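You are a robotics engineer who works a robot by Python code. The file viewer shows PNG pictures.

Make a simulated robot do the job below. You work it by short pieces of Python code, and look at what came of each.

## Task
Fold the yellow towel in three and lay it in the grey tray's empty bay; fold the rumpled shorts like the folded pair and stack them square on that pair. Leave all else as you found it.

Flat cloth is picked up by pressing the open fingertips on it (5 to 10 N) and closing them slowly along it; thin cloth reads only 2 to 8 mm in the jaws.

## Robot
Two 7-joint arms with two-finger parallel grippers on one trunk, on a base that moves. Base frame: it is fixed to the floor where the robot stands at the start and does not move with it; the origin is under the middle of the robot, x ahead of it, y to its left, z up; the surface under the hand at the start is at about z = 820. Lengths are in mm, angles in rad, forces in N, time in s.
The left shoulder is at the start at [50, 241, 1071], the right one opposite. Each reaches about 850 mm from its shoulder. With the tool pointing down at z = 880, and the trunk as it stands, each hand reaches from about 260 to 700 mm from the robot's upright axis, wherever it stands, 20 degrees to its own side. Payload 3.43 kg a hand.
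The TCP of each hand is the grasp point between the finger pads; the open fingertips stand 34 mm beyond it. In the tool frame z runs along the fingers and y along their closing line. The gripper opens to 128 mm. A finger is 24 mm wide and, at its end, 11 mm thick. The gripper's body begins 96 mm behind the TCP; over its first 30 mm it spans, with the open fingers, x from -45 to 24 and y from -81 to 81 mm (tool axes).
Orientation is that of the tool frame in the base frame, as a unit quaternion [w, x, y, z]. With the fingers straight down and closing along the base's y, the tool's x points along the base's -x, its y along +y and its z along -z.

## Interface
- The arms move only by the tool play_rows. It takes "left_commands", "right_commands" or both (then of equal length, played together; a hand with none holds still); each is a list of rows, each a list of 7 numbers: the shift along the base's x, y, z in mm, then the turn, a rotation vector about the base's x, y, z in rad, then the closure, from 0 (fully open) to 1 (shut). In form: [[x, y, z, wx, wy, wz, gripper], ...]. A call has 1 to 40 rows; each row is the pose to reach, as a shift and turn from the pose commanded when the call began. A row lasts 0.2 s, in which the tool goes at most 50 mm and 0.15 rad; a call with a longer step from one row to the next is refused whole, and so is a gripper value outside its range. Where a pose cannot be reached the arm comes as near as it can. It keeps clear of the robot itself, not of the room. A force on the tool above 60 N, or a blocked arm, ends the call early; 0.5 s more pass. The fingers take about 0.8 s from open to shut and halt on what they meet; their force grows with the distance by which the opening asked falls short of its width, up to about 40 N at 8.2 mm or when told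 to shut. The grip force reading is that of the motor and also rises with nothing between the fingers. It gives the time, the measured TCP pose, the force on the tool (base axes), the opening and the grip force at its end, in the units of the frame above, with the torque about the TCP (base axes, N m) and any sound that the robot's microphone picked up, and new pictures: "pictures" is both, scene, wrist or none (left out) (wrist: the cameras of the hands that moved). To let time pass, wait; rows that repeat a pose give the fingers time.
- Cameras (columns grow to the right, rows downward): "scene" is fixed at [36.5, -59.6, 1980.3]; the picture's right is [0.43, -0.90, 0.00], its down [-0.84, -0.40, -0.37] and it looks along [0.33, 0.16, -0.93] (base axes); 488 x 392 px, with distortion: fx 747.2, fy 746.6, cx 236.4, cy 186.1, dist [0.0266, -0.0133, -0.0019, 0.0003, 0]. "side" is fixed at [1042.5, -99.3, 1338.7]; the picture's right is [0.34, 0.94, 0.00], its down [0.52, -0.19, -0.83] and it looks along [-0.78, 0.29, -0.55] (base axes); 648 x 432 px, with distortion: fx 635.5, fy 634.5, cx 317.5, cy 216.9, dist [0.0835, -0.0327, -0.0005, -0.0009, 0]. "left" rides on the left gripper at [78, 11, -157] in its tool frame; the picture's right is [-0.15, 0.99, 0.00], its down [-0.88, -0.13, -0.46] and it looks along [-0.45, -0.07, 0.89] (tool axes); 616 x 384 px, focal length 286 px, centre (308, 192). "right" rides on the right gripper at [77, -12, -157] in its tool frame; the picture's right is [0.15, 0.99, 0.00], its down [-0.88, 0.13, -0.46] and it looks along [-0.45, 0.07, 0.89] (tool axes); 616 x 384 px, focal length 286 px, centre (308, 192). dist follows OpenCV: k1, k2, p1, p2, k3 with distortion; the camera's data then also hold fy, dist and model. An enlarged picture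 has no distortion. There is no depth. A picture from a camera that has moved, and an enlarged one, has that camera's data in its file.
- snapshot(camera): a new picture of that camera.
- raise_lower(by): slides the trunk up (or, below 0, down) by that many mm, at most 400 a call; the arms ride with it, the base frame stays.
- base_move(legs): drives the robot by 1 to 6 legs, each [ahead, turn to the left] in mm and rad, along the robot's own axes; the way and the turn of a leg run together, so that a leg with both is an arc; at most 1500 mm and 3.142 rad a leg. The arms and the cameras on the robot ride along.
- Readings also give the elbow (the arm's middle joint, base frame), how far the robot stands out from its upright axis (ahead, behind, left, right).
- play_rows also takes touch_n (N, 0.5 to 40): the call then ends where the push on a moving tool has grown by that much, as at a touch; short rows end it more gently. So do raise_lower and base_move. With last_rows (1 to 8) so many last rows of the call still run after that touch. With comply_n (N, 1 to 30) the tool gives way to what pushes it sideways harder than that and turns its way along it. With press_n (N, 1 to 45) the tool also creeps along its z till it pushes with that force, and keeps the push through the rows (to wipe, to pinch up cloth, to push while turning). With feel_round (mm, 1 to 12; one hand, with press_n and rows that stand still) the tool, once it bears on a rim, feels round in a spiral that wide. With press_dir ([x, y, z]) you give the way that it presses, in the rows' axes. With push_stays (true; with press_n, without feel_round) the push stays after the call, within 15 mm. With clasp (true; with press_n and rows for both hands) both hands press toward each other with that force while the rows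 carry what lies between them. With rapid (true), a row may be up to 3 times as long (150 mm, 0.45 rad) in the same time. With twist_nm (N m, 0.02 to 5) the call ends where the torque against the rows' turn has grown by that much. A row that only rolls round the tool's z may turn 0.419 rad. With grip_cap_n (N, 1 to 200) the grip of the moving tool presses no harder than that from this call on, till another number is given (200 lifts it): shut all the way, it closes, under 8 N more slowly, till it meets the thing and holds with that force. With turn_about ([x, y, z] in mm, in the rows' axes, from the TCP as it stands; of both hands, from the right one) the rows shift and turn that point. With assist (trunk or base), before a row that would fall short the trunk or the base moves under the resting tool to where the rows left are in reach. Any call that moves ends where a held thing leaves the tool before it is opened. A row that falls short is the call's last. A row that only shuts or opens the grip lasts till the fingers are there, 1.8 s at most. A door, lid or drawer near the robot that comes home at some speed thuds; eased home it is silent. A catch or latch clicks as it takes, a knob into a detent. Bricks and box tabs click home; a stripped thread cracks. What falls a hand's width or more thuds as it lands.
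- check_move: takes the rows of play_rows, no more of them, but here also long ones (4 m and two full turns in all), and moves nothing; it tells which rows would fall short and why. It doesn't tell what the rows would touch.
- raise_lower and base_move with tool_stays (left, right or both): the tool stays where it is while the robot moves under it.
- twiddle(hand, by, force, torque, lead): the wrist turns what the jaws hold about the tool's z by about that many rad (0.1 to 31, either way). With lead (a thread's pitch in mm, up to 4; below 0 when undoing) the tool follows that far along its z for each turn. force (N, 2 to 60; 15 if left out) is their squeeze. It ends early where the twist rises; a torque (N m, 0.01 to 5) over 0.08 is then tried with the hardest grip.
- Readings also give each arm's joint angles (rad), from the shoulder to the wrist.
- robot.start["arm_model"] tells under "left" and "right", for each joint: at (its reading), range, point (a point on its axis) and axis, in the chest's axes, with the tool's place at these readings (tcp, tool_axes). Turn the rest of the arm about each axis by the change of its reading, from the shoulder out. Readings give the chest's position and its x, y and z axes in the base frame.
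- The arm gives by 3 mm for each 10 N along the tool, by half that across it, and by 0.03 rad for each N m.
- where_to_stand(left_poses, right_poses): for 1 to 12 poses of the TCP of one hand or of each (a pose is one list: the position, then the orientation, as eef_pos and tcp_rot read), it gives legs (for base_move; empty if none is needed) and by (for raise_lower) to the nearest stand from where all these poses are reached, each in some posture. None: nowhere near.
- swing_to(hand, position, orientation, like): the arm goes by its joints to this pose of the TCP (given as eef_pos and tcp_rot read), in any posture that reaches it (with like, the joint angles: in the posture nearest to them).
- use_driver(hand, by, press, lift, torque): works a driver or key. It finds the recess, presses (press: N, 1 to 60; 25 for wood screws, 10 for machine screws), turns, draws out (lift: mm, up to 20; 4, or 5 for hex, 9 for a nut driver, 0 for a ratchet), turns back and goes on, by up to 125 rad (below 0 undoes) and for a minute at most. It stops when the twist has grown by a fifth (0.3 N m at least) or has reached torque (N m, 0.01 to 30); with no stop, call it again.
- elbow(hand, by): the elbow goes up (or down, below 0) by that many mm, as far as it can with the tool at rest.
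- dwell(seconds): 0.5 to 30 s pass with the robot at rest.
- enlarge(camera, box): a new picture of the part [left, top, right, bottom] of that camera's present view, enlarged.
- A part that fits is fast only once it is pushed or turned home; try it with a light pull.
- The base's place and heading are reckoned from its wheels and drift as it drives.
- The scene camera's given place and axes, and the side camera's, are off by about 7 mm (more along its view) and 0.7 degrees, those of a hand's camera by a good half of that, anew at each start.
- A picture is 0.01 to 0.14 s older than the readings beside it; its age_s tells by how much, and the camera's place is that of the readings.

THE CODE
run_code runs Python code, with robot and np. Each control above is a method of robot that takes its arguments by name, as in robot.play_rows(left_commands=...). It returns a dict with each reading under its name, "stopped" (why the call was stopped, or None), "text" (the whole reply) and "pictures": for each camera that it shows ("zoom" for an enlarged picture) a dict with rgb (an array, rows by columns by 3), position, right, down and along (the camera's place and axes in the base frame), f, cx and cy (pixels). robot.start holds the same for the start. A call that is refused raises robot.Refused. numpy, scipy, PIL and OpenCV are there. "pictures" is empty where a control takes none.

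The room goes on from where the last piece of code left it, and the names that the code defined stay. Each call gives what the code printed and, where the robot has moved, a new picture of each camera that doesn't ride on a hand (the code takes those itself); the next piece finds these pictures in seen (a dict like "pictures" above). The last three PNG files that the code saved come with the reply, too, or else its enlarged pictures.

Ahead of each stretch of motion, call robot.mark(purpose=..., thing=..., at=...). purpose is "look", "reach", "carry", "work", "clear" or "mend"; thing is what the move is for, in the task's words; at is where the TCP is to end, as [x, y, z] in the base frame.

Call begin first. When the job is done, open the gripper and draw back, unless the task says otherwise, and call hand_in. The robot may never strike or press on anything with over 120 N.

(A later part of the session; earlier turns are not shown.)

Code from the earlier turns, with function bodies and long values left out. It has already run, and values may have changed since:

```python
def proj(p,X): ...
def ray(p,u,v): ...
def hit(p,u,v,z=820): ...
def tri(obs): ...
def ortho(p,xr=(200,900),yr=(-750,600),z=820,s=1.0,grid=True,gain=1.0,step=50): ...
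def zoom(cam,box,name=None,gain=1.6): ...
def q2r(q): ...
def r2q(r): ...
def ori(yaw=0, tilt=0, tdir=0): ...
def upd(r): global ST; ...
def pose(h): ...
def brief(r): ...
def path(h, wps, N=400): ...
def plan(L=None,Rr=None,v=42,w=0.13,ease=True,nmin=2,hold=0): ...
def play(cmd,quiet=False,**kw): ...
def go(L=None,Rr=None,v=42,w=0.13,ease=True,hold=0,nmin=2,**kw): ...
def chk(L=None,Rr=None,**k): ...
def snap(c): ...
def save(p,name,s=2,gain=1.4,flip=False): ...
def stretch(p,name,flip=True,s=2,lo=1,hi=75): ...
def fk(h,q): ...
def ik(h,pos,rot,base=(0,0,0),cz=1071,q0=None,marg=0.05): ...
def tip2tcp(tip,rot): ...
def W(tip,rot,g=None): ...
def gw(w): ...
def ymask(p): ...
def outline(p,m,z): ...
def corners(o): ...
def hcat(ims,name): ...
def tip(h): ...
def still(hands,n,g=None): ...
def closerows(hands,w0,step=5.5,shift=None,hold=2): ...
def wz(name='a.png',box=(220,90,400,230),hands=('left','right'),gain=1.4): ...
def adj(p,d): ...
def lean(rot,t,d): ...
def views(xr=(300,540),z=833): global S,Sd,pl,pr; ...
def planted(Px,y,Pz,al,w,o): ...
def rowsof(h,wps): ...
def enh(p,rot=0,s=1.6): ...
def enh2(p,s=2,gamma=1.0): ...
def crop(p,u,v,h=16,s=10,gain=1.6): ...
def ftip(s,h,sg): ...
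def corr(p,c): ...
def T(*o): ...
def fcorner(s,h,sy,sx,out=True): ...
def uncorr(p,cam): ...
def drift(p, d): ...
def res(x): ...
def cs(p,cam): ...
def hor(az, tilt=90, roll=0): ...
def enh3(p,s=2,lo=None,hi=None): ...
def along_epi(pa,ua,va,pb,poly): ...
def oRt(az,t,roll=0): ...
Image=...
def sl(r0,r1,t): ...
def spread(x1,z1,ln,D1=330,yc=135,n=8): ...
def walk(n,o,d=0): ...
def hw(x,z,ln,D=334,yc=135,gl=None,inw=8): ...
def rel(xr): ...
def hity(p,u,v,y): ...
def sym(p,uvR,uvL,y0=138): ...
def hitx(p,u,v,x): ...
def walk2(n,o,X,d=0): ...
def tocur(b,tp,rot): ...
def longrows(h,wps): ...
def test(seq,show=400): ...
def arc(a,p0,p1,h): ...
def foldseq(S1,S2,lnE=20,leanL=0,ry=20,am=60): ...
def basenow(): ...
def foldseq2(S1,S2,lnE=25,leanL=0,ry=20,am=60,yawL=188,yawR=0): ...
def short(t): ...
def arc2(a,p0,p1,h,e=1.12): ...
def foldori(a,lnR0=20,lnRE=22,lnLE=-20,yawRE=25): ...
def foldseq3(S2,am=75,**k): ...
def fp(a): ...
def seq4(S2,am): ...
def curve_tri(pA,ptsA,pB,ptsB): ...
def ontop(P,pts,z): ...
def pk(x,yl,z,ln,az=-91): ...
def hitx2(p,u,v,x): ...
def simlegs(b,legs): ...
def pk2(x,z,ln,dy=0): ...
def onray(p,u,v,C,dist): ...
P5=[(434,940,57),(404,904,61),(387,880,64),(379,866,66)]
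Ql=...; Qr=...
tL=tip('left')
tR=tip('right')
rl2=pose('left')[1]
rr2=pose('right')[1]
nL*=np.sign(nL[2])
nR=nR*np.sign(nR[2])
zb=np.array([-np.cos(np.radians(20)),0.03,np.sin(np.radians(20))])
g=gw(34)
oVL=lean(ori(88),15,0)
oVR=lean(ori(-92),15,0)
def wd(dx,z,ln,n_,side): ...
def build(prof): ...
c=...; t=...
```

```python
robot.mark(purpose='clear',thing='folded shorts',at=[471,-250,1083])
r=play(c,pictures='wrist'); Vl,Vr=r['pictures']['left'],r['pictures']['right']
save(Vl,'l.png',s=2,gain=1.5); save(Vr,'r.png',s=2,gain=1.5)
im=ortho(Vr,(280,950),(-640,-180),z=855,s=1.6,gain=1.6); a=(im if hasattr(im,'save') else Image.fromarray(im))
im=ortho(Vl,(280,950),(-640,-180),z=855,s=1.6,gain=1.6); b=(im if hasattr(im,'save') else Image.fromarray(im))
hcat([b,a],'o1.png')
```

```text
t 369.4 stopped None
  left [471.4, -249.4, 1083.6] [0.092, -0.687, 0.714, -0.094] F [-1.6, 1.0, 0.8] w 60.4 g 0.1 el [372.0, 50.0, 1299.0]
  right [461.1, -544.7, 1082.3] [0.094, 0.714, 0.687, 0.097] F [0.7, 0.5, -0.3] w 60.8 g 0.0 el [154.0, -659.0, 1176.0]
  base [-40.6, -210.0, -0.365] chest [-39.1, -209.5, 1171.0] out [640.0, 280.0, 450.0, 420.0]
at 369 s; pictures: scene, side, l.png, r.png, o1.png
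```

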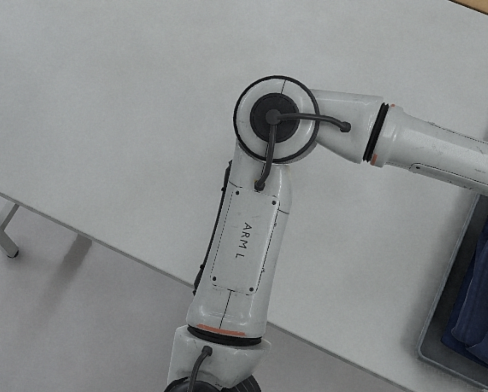

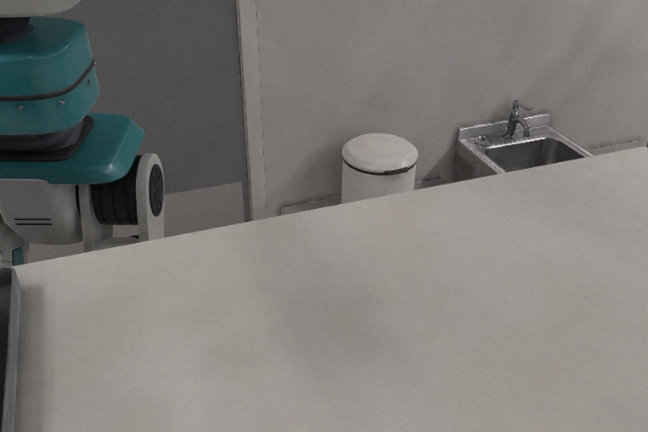

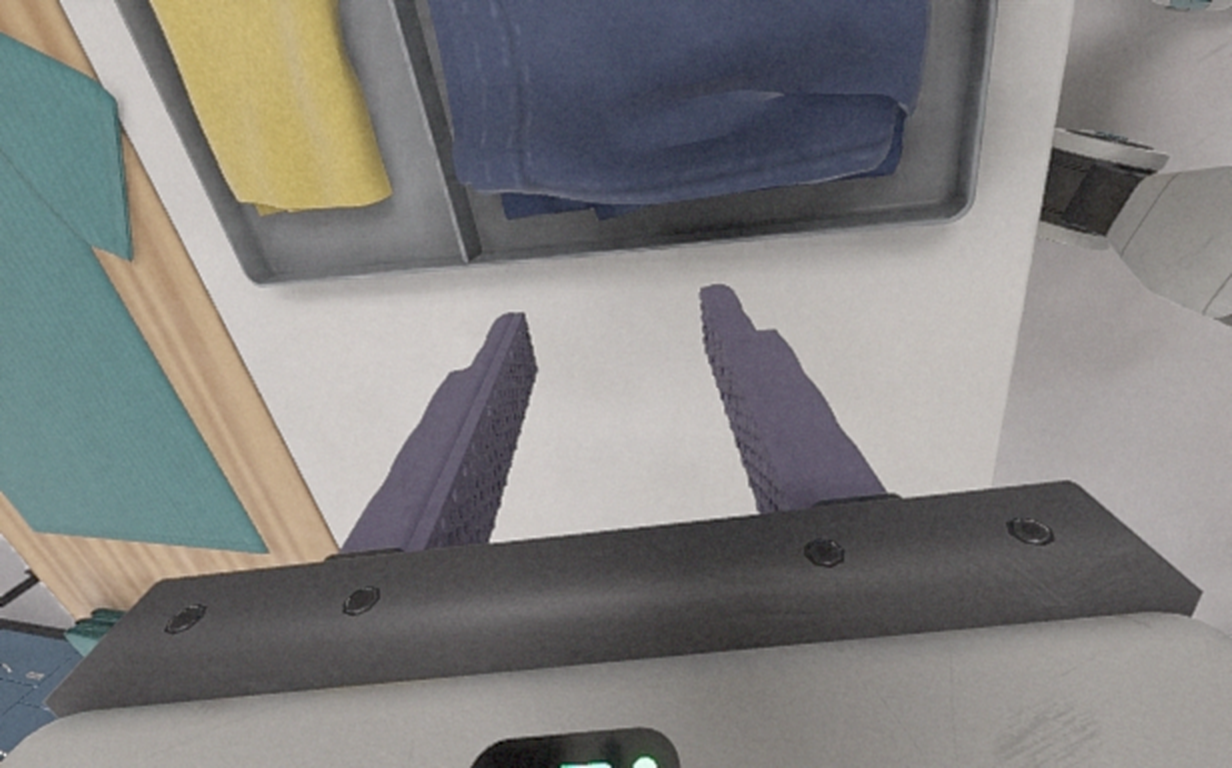

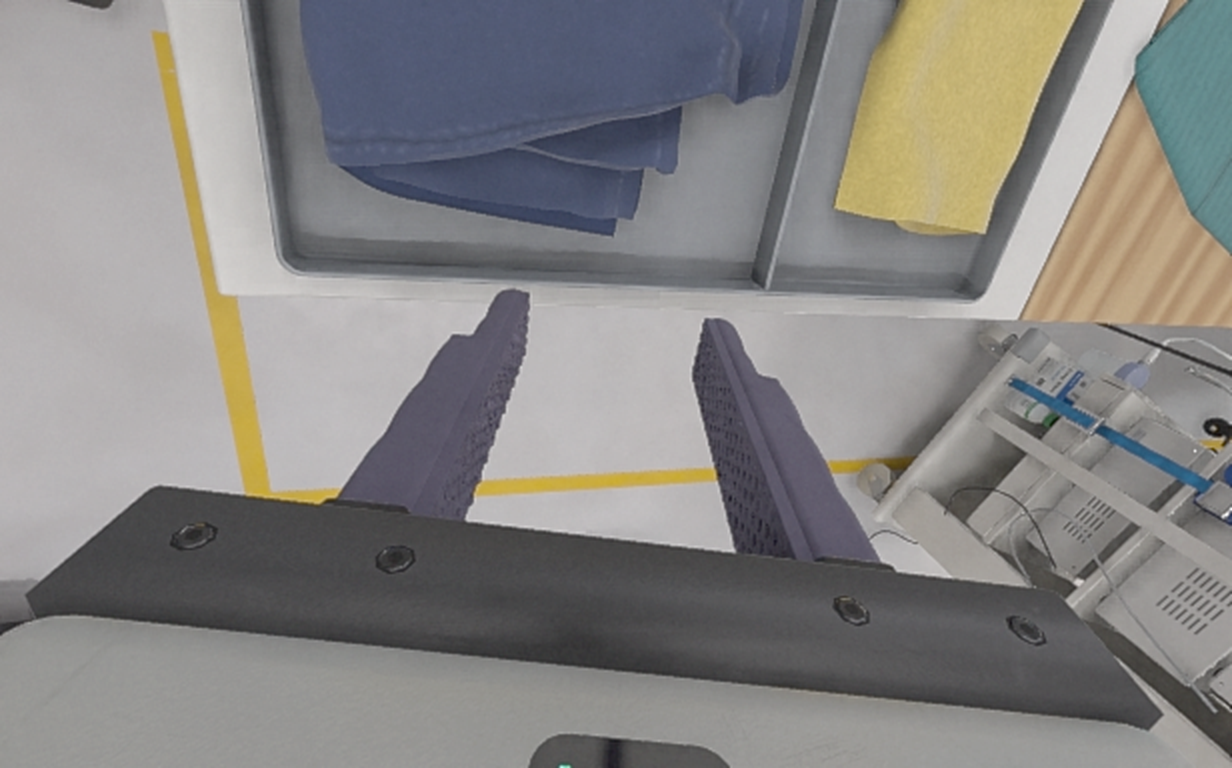

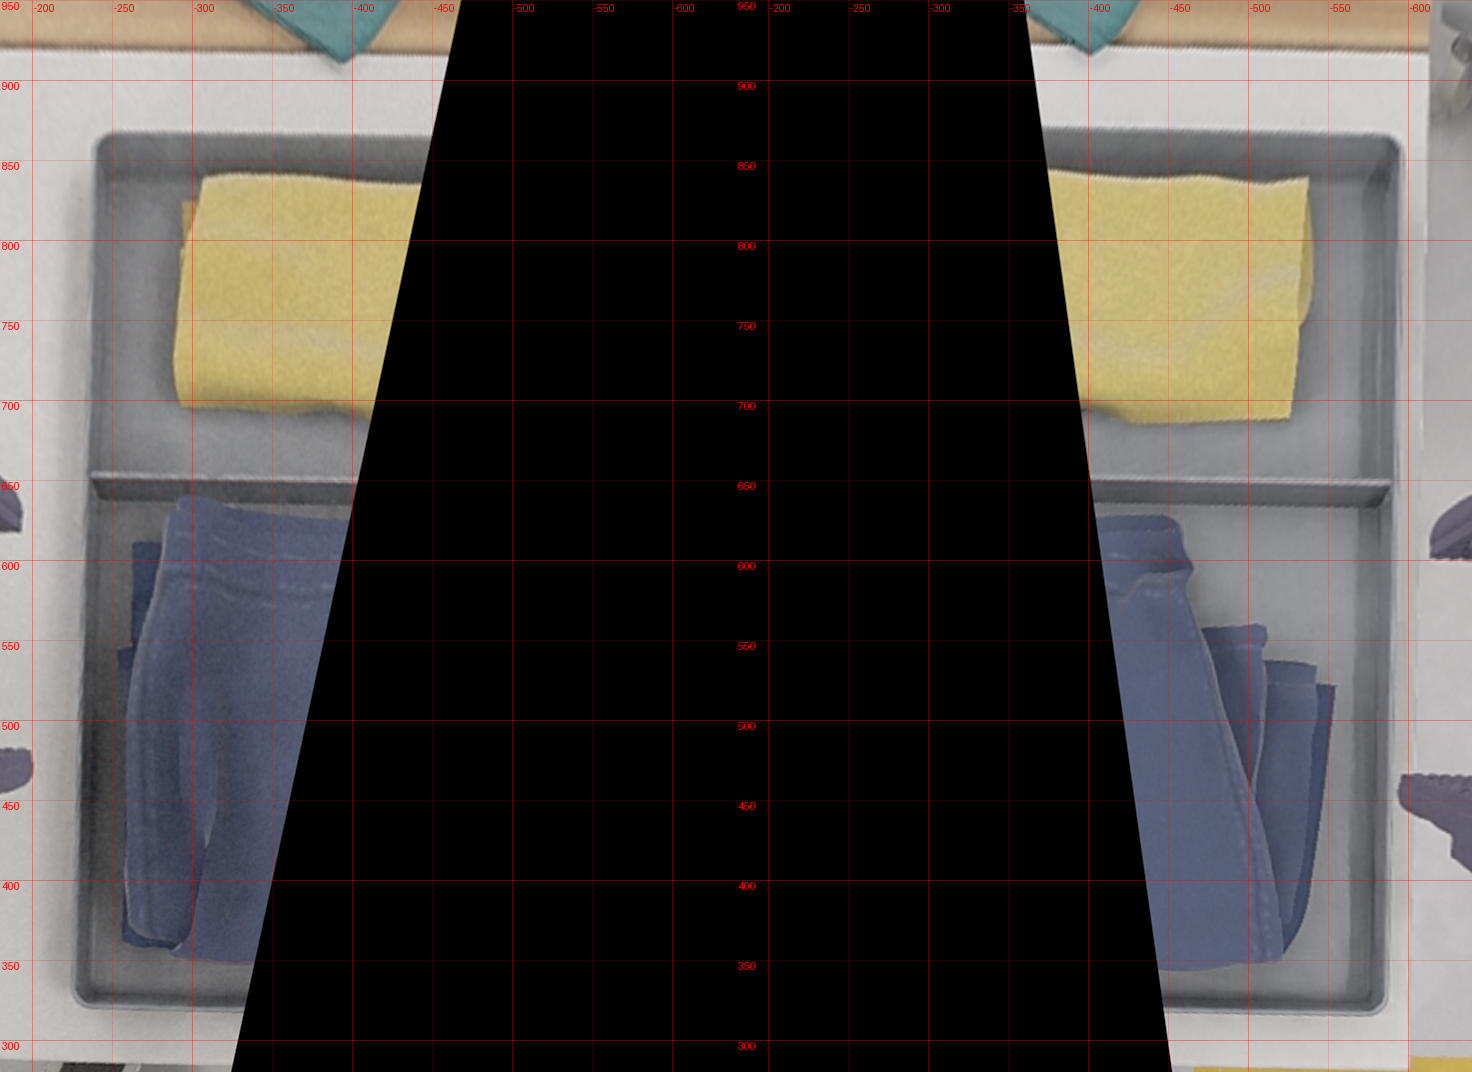

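```python
oFL=lean(ori(88),26,-70); oFR=lean(ori(-92),24,60)
c=plan([W((470,-205,1085),oFL,gw(100))],[W((455,-600,1085),oFR,gw(100))],v=28)
t=robot.check_move(**c)['text']; print(t[:400])
if t.startswith('every'):
    robot.mark(purpose='clear',thing='folded shorts',at=[465,-191,1116])
    r=play(c,pictures='wrist'); Xl,Xr=r['pictures']['left'],r['pictures']['right']
    r=robot.enlarge(camera='left',box=[190,0,470,200]); xl=r['pictures']['zoom']
    r=robot.enlarge(camera='right',box=[150,0,430,200]); xr=r['pictures']['zoom']
    enh3(xl,2).save('l.png'); enh3(xr,2).save('r.png')
    im=ortho(Xr,(280,900),(-640,-180),z=862,s=1.6,gain=1.7); a=(im if hasattr(im,'save') else Image.fromarray(im))
    im=ortho(Xl,(280,900),(-640,-180),z=862,s=1.6,gain=1.7); b=(im if hasattr(im,'save') else Image.fromarray(im))
    hcat([b,a],'o1.png')
```

```text
every row is in reach
t 370.8 stopped None
  left [464.3, -191.8, 1115.4] [-0.091, -0.679, 0.699, -0.207] F [-0.4, -0.2, 1.9] w 100.3 g 0.1 el [333.0, 180.0, 1248.0]
  right [447.3, -612.3, 1116.6] [-0.058, 0.702, 0.681, 0.201] F [0.0, 1.5, -0.9] w 100.3 g 0.0 el [137.0, -676.0, 1187.0]
  base [-40.7, -210.0, -0.365] chest [-39.2, -209.6, 1171.0] out [660.0, 280.0, 560.0, 440.0]
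at 371 s; pictures: scene, side, l.png, r.png, o1.png
```

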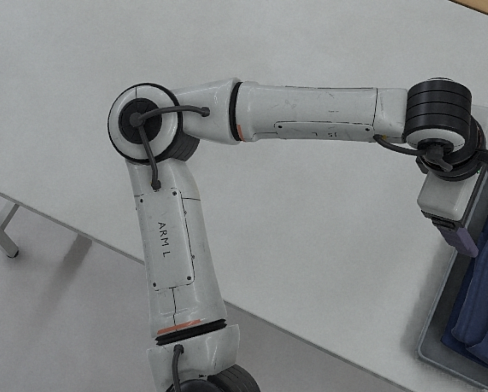

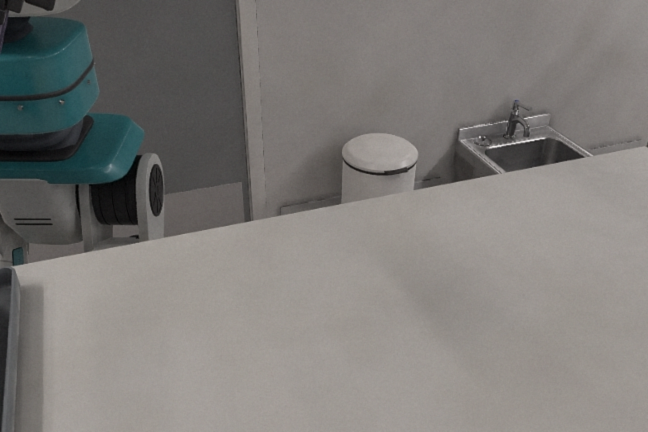

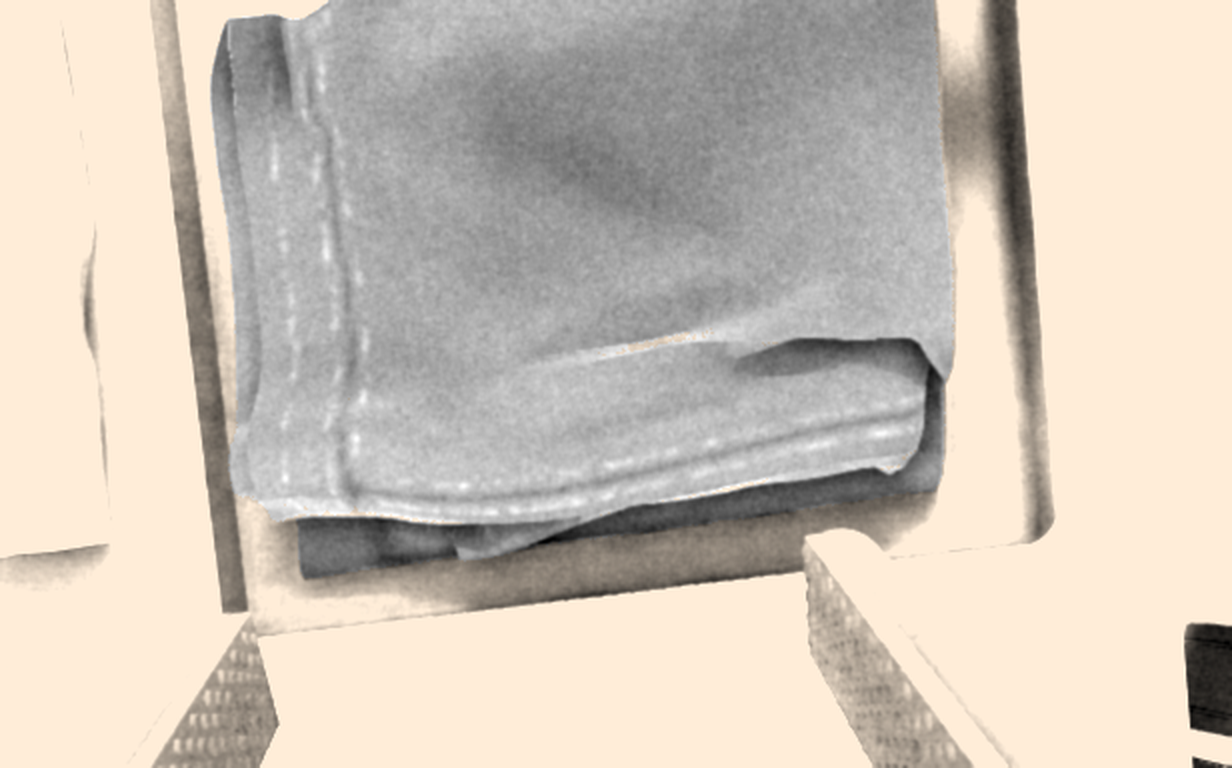

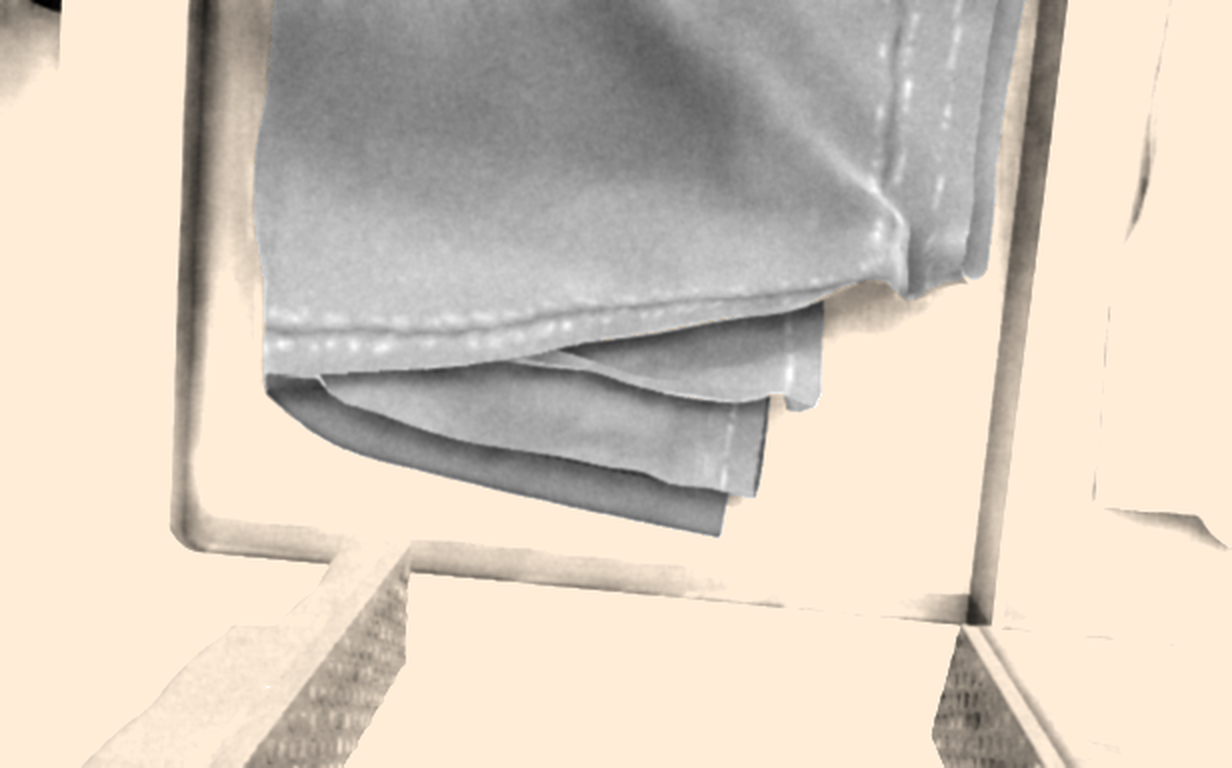

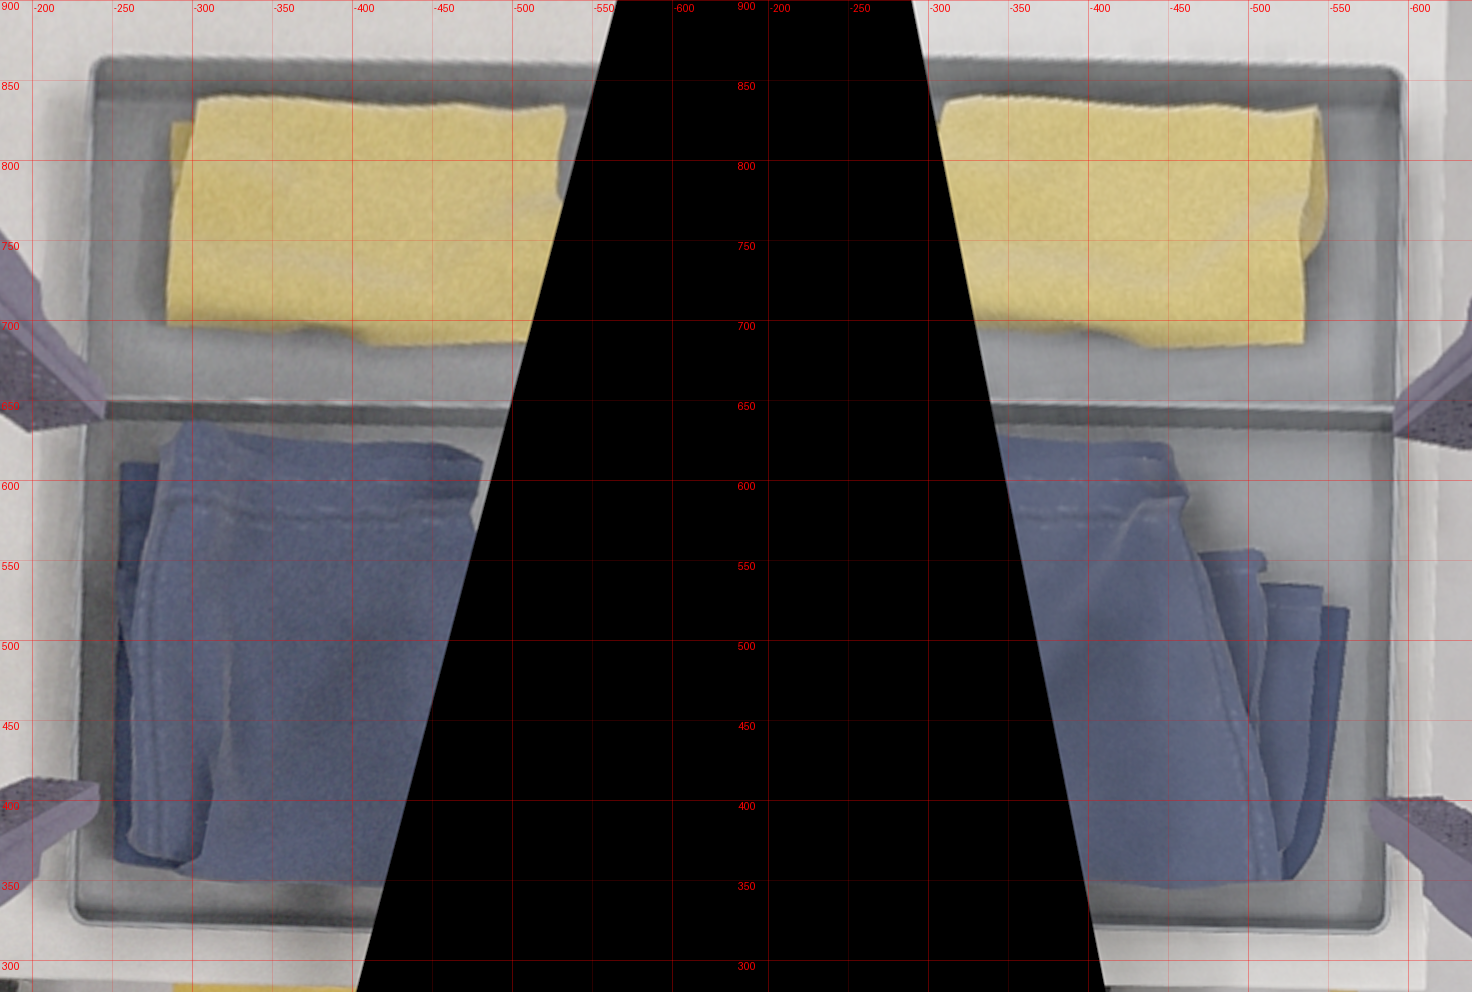

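```python
from PIL import Image
a=robot.snapshot(camera="scene")["pictures"]["scene"]["rgb"]
b=robot.snapshot(camera="side")["pictures"]["side"]["rgb"]
l=robot.snapshot(camera="left")["pictures"]["left"]["rgb"]
r=robot.snapshot(camera="right")["pictures"]["right"]["rgb"]
Image.fromarray(np.asarray(a,dtype=np.uint8)).resize((976,784),Image.LANCZOS).save("fin_scene.png")
Image.fromarray(np.asarray(b,dtype=np.uint8)).resize((1296,864),Image.LANCZOS).save("fin_side.png")
Image.fromarray(np.hstack([np.asarray(l,dtype=np.uint8),np.asarray(r,dtype=np.uint8)])).resize((1848,576),Image.LANCZOS).save("fin_hands.png")
print("ok")
```

```text
ok
at 371 s; pictures: fin_scene.png, fin_side.png, fin_hands.png
```

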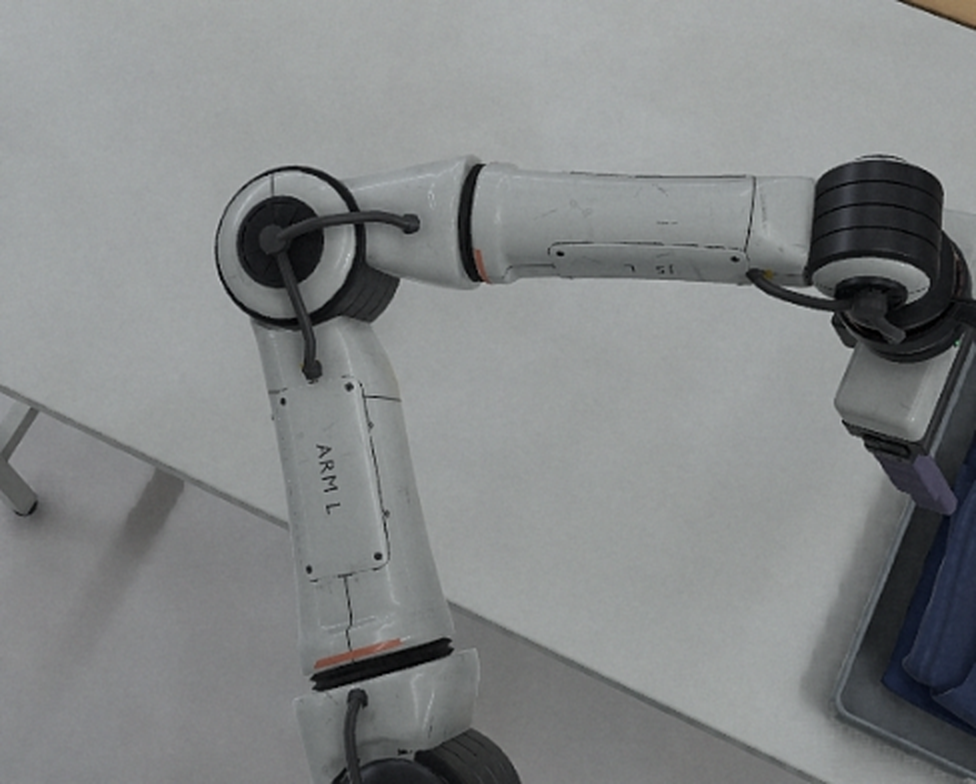

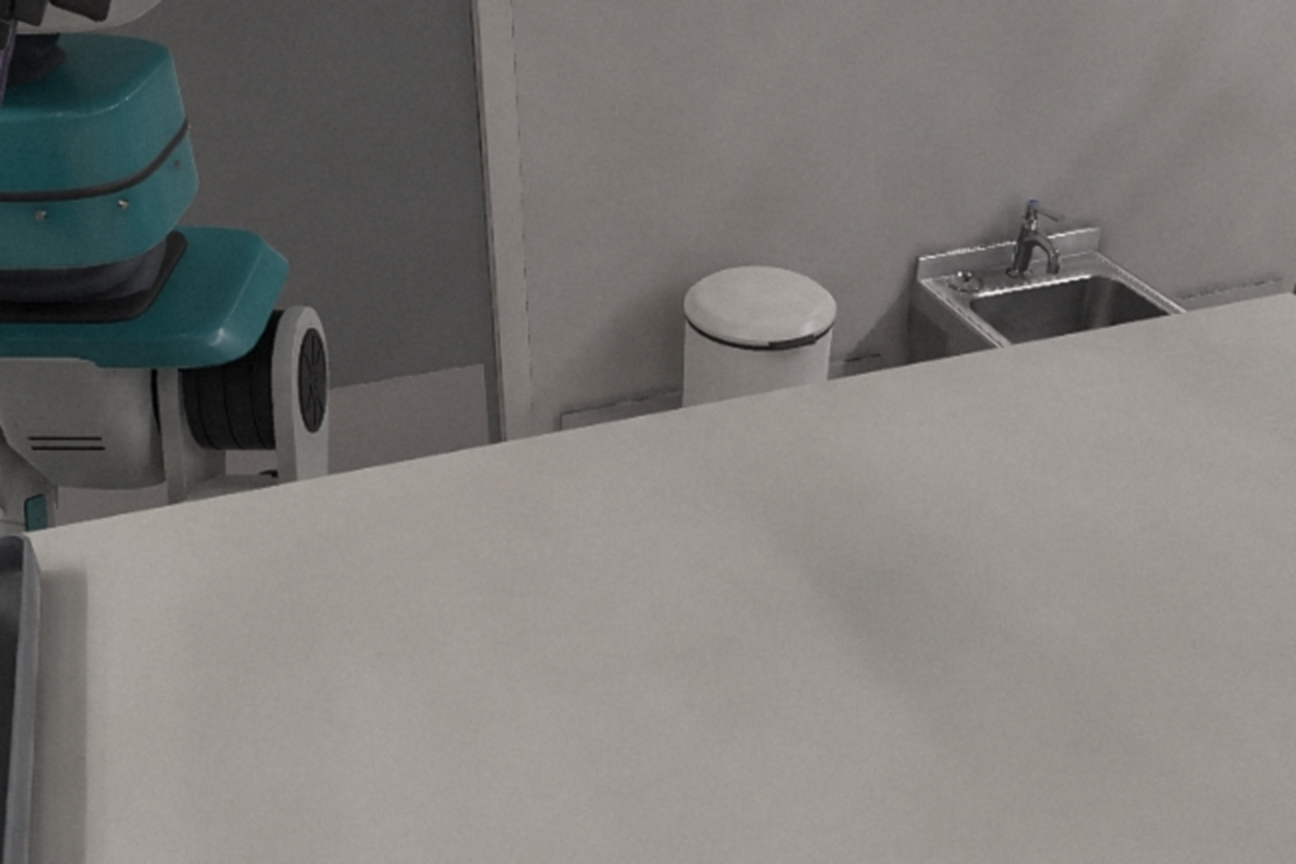

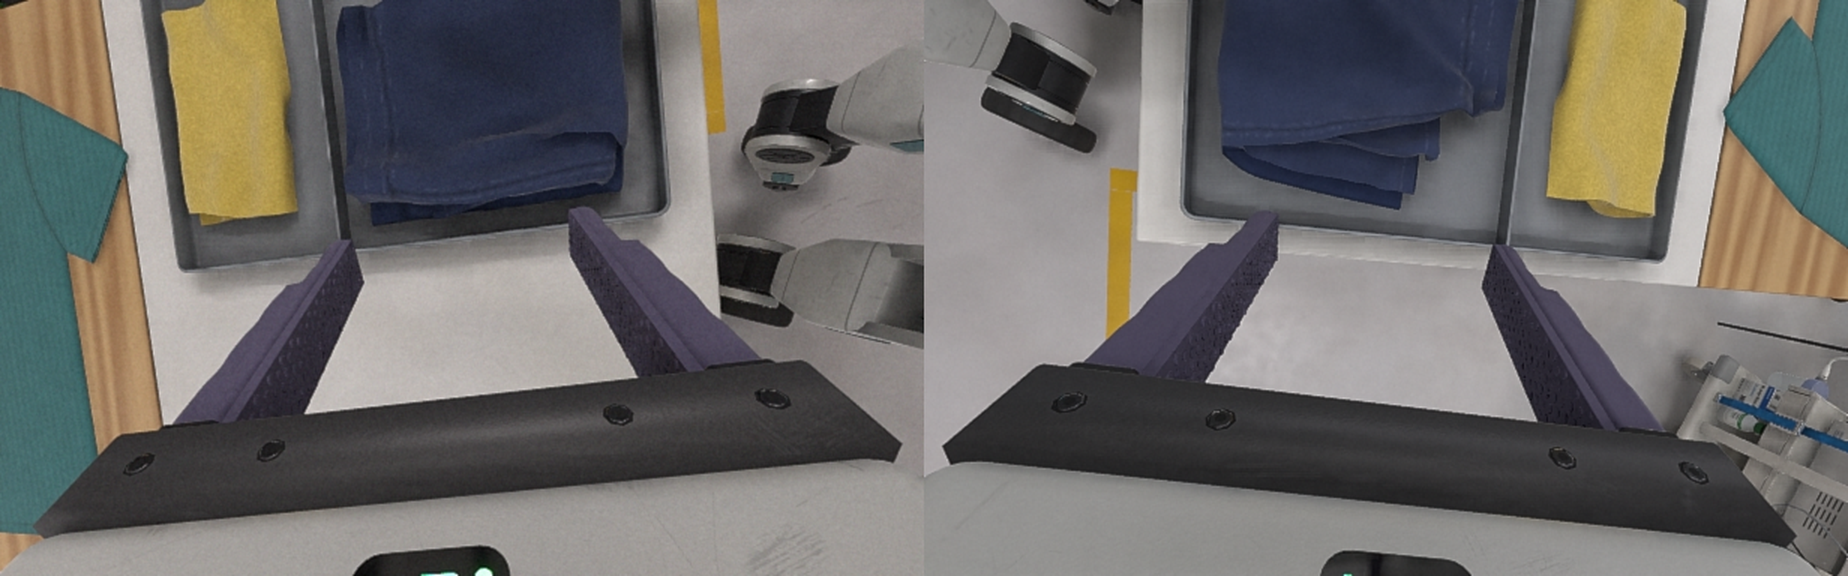

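Request:
hand_in()

```text
Handed in.
```

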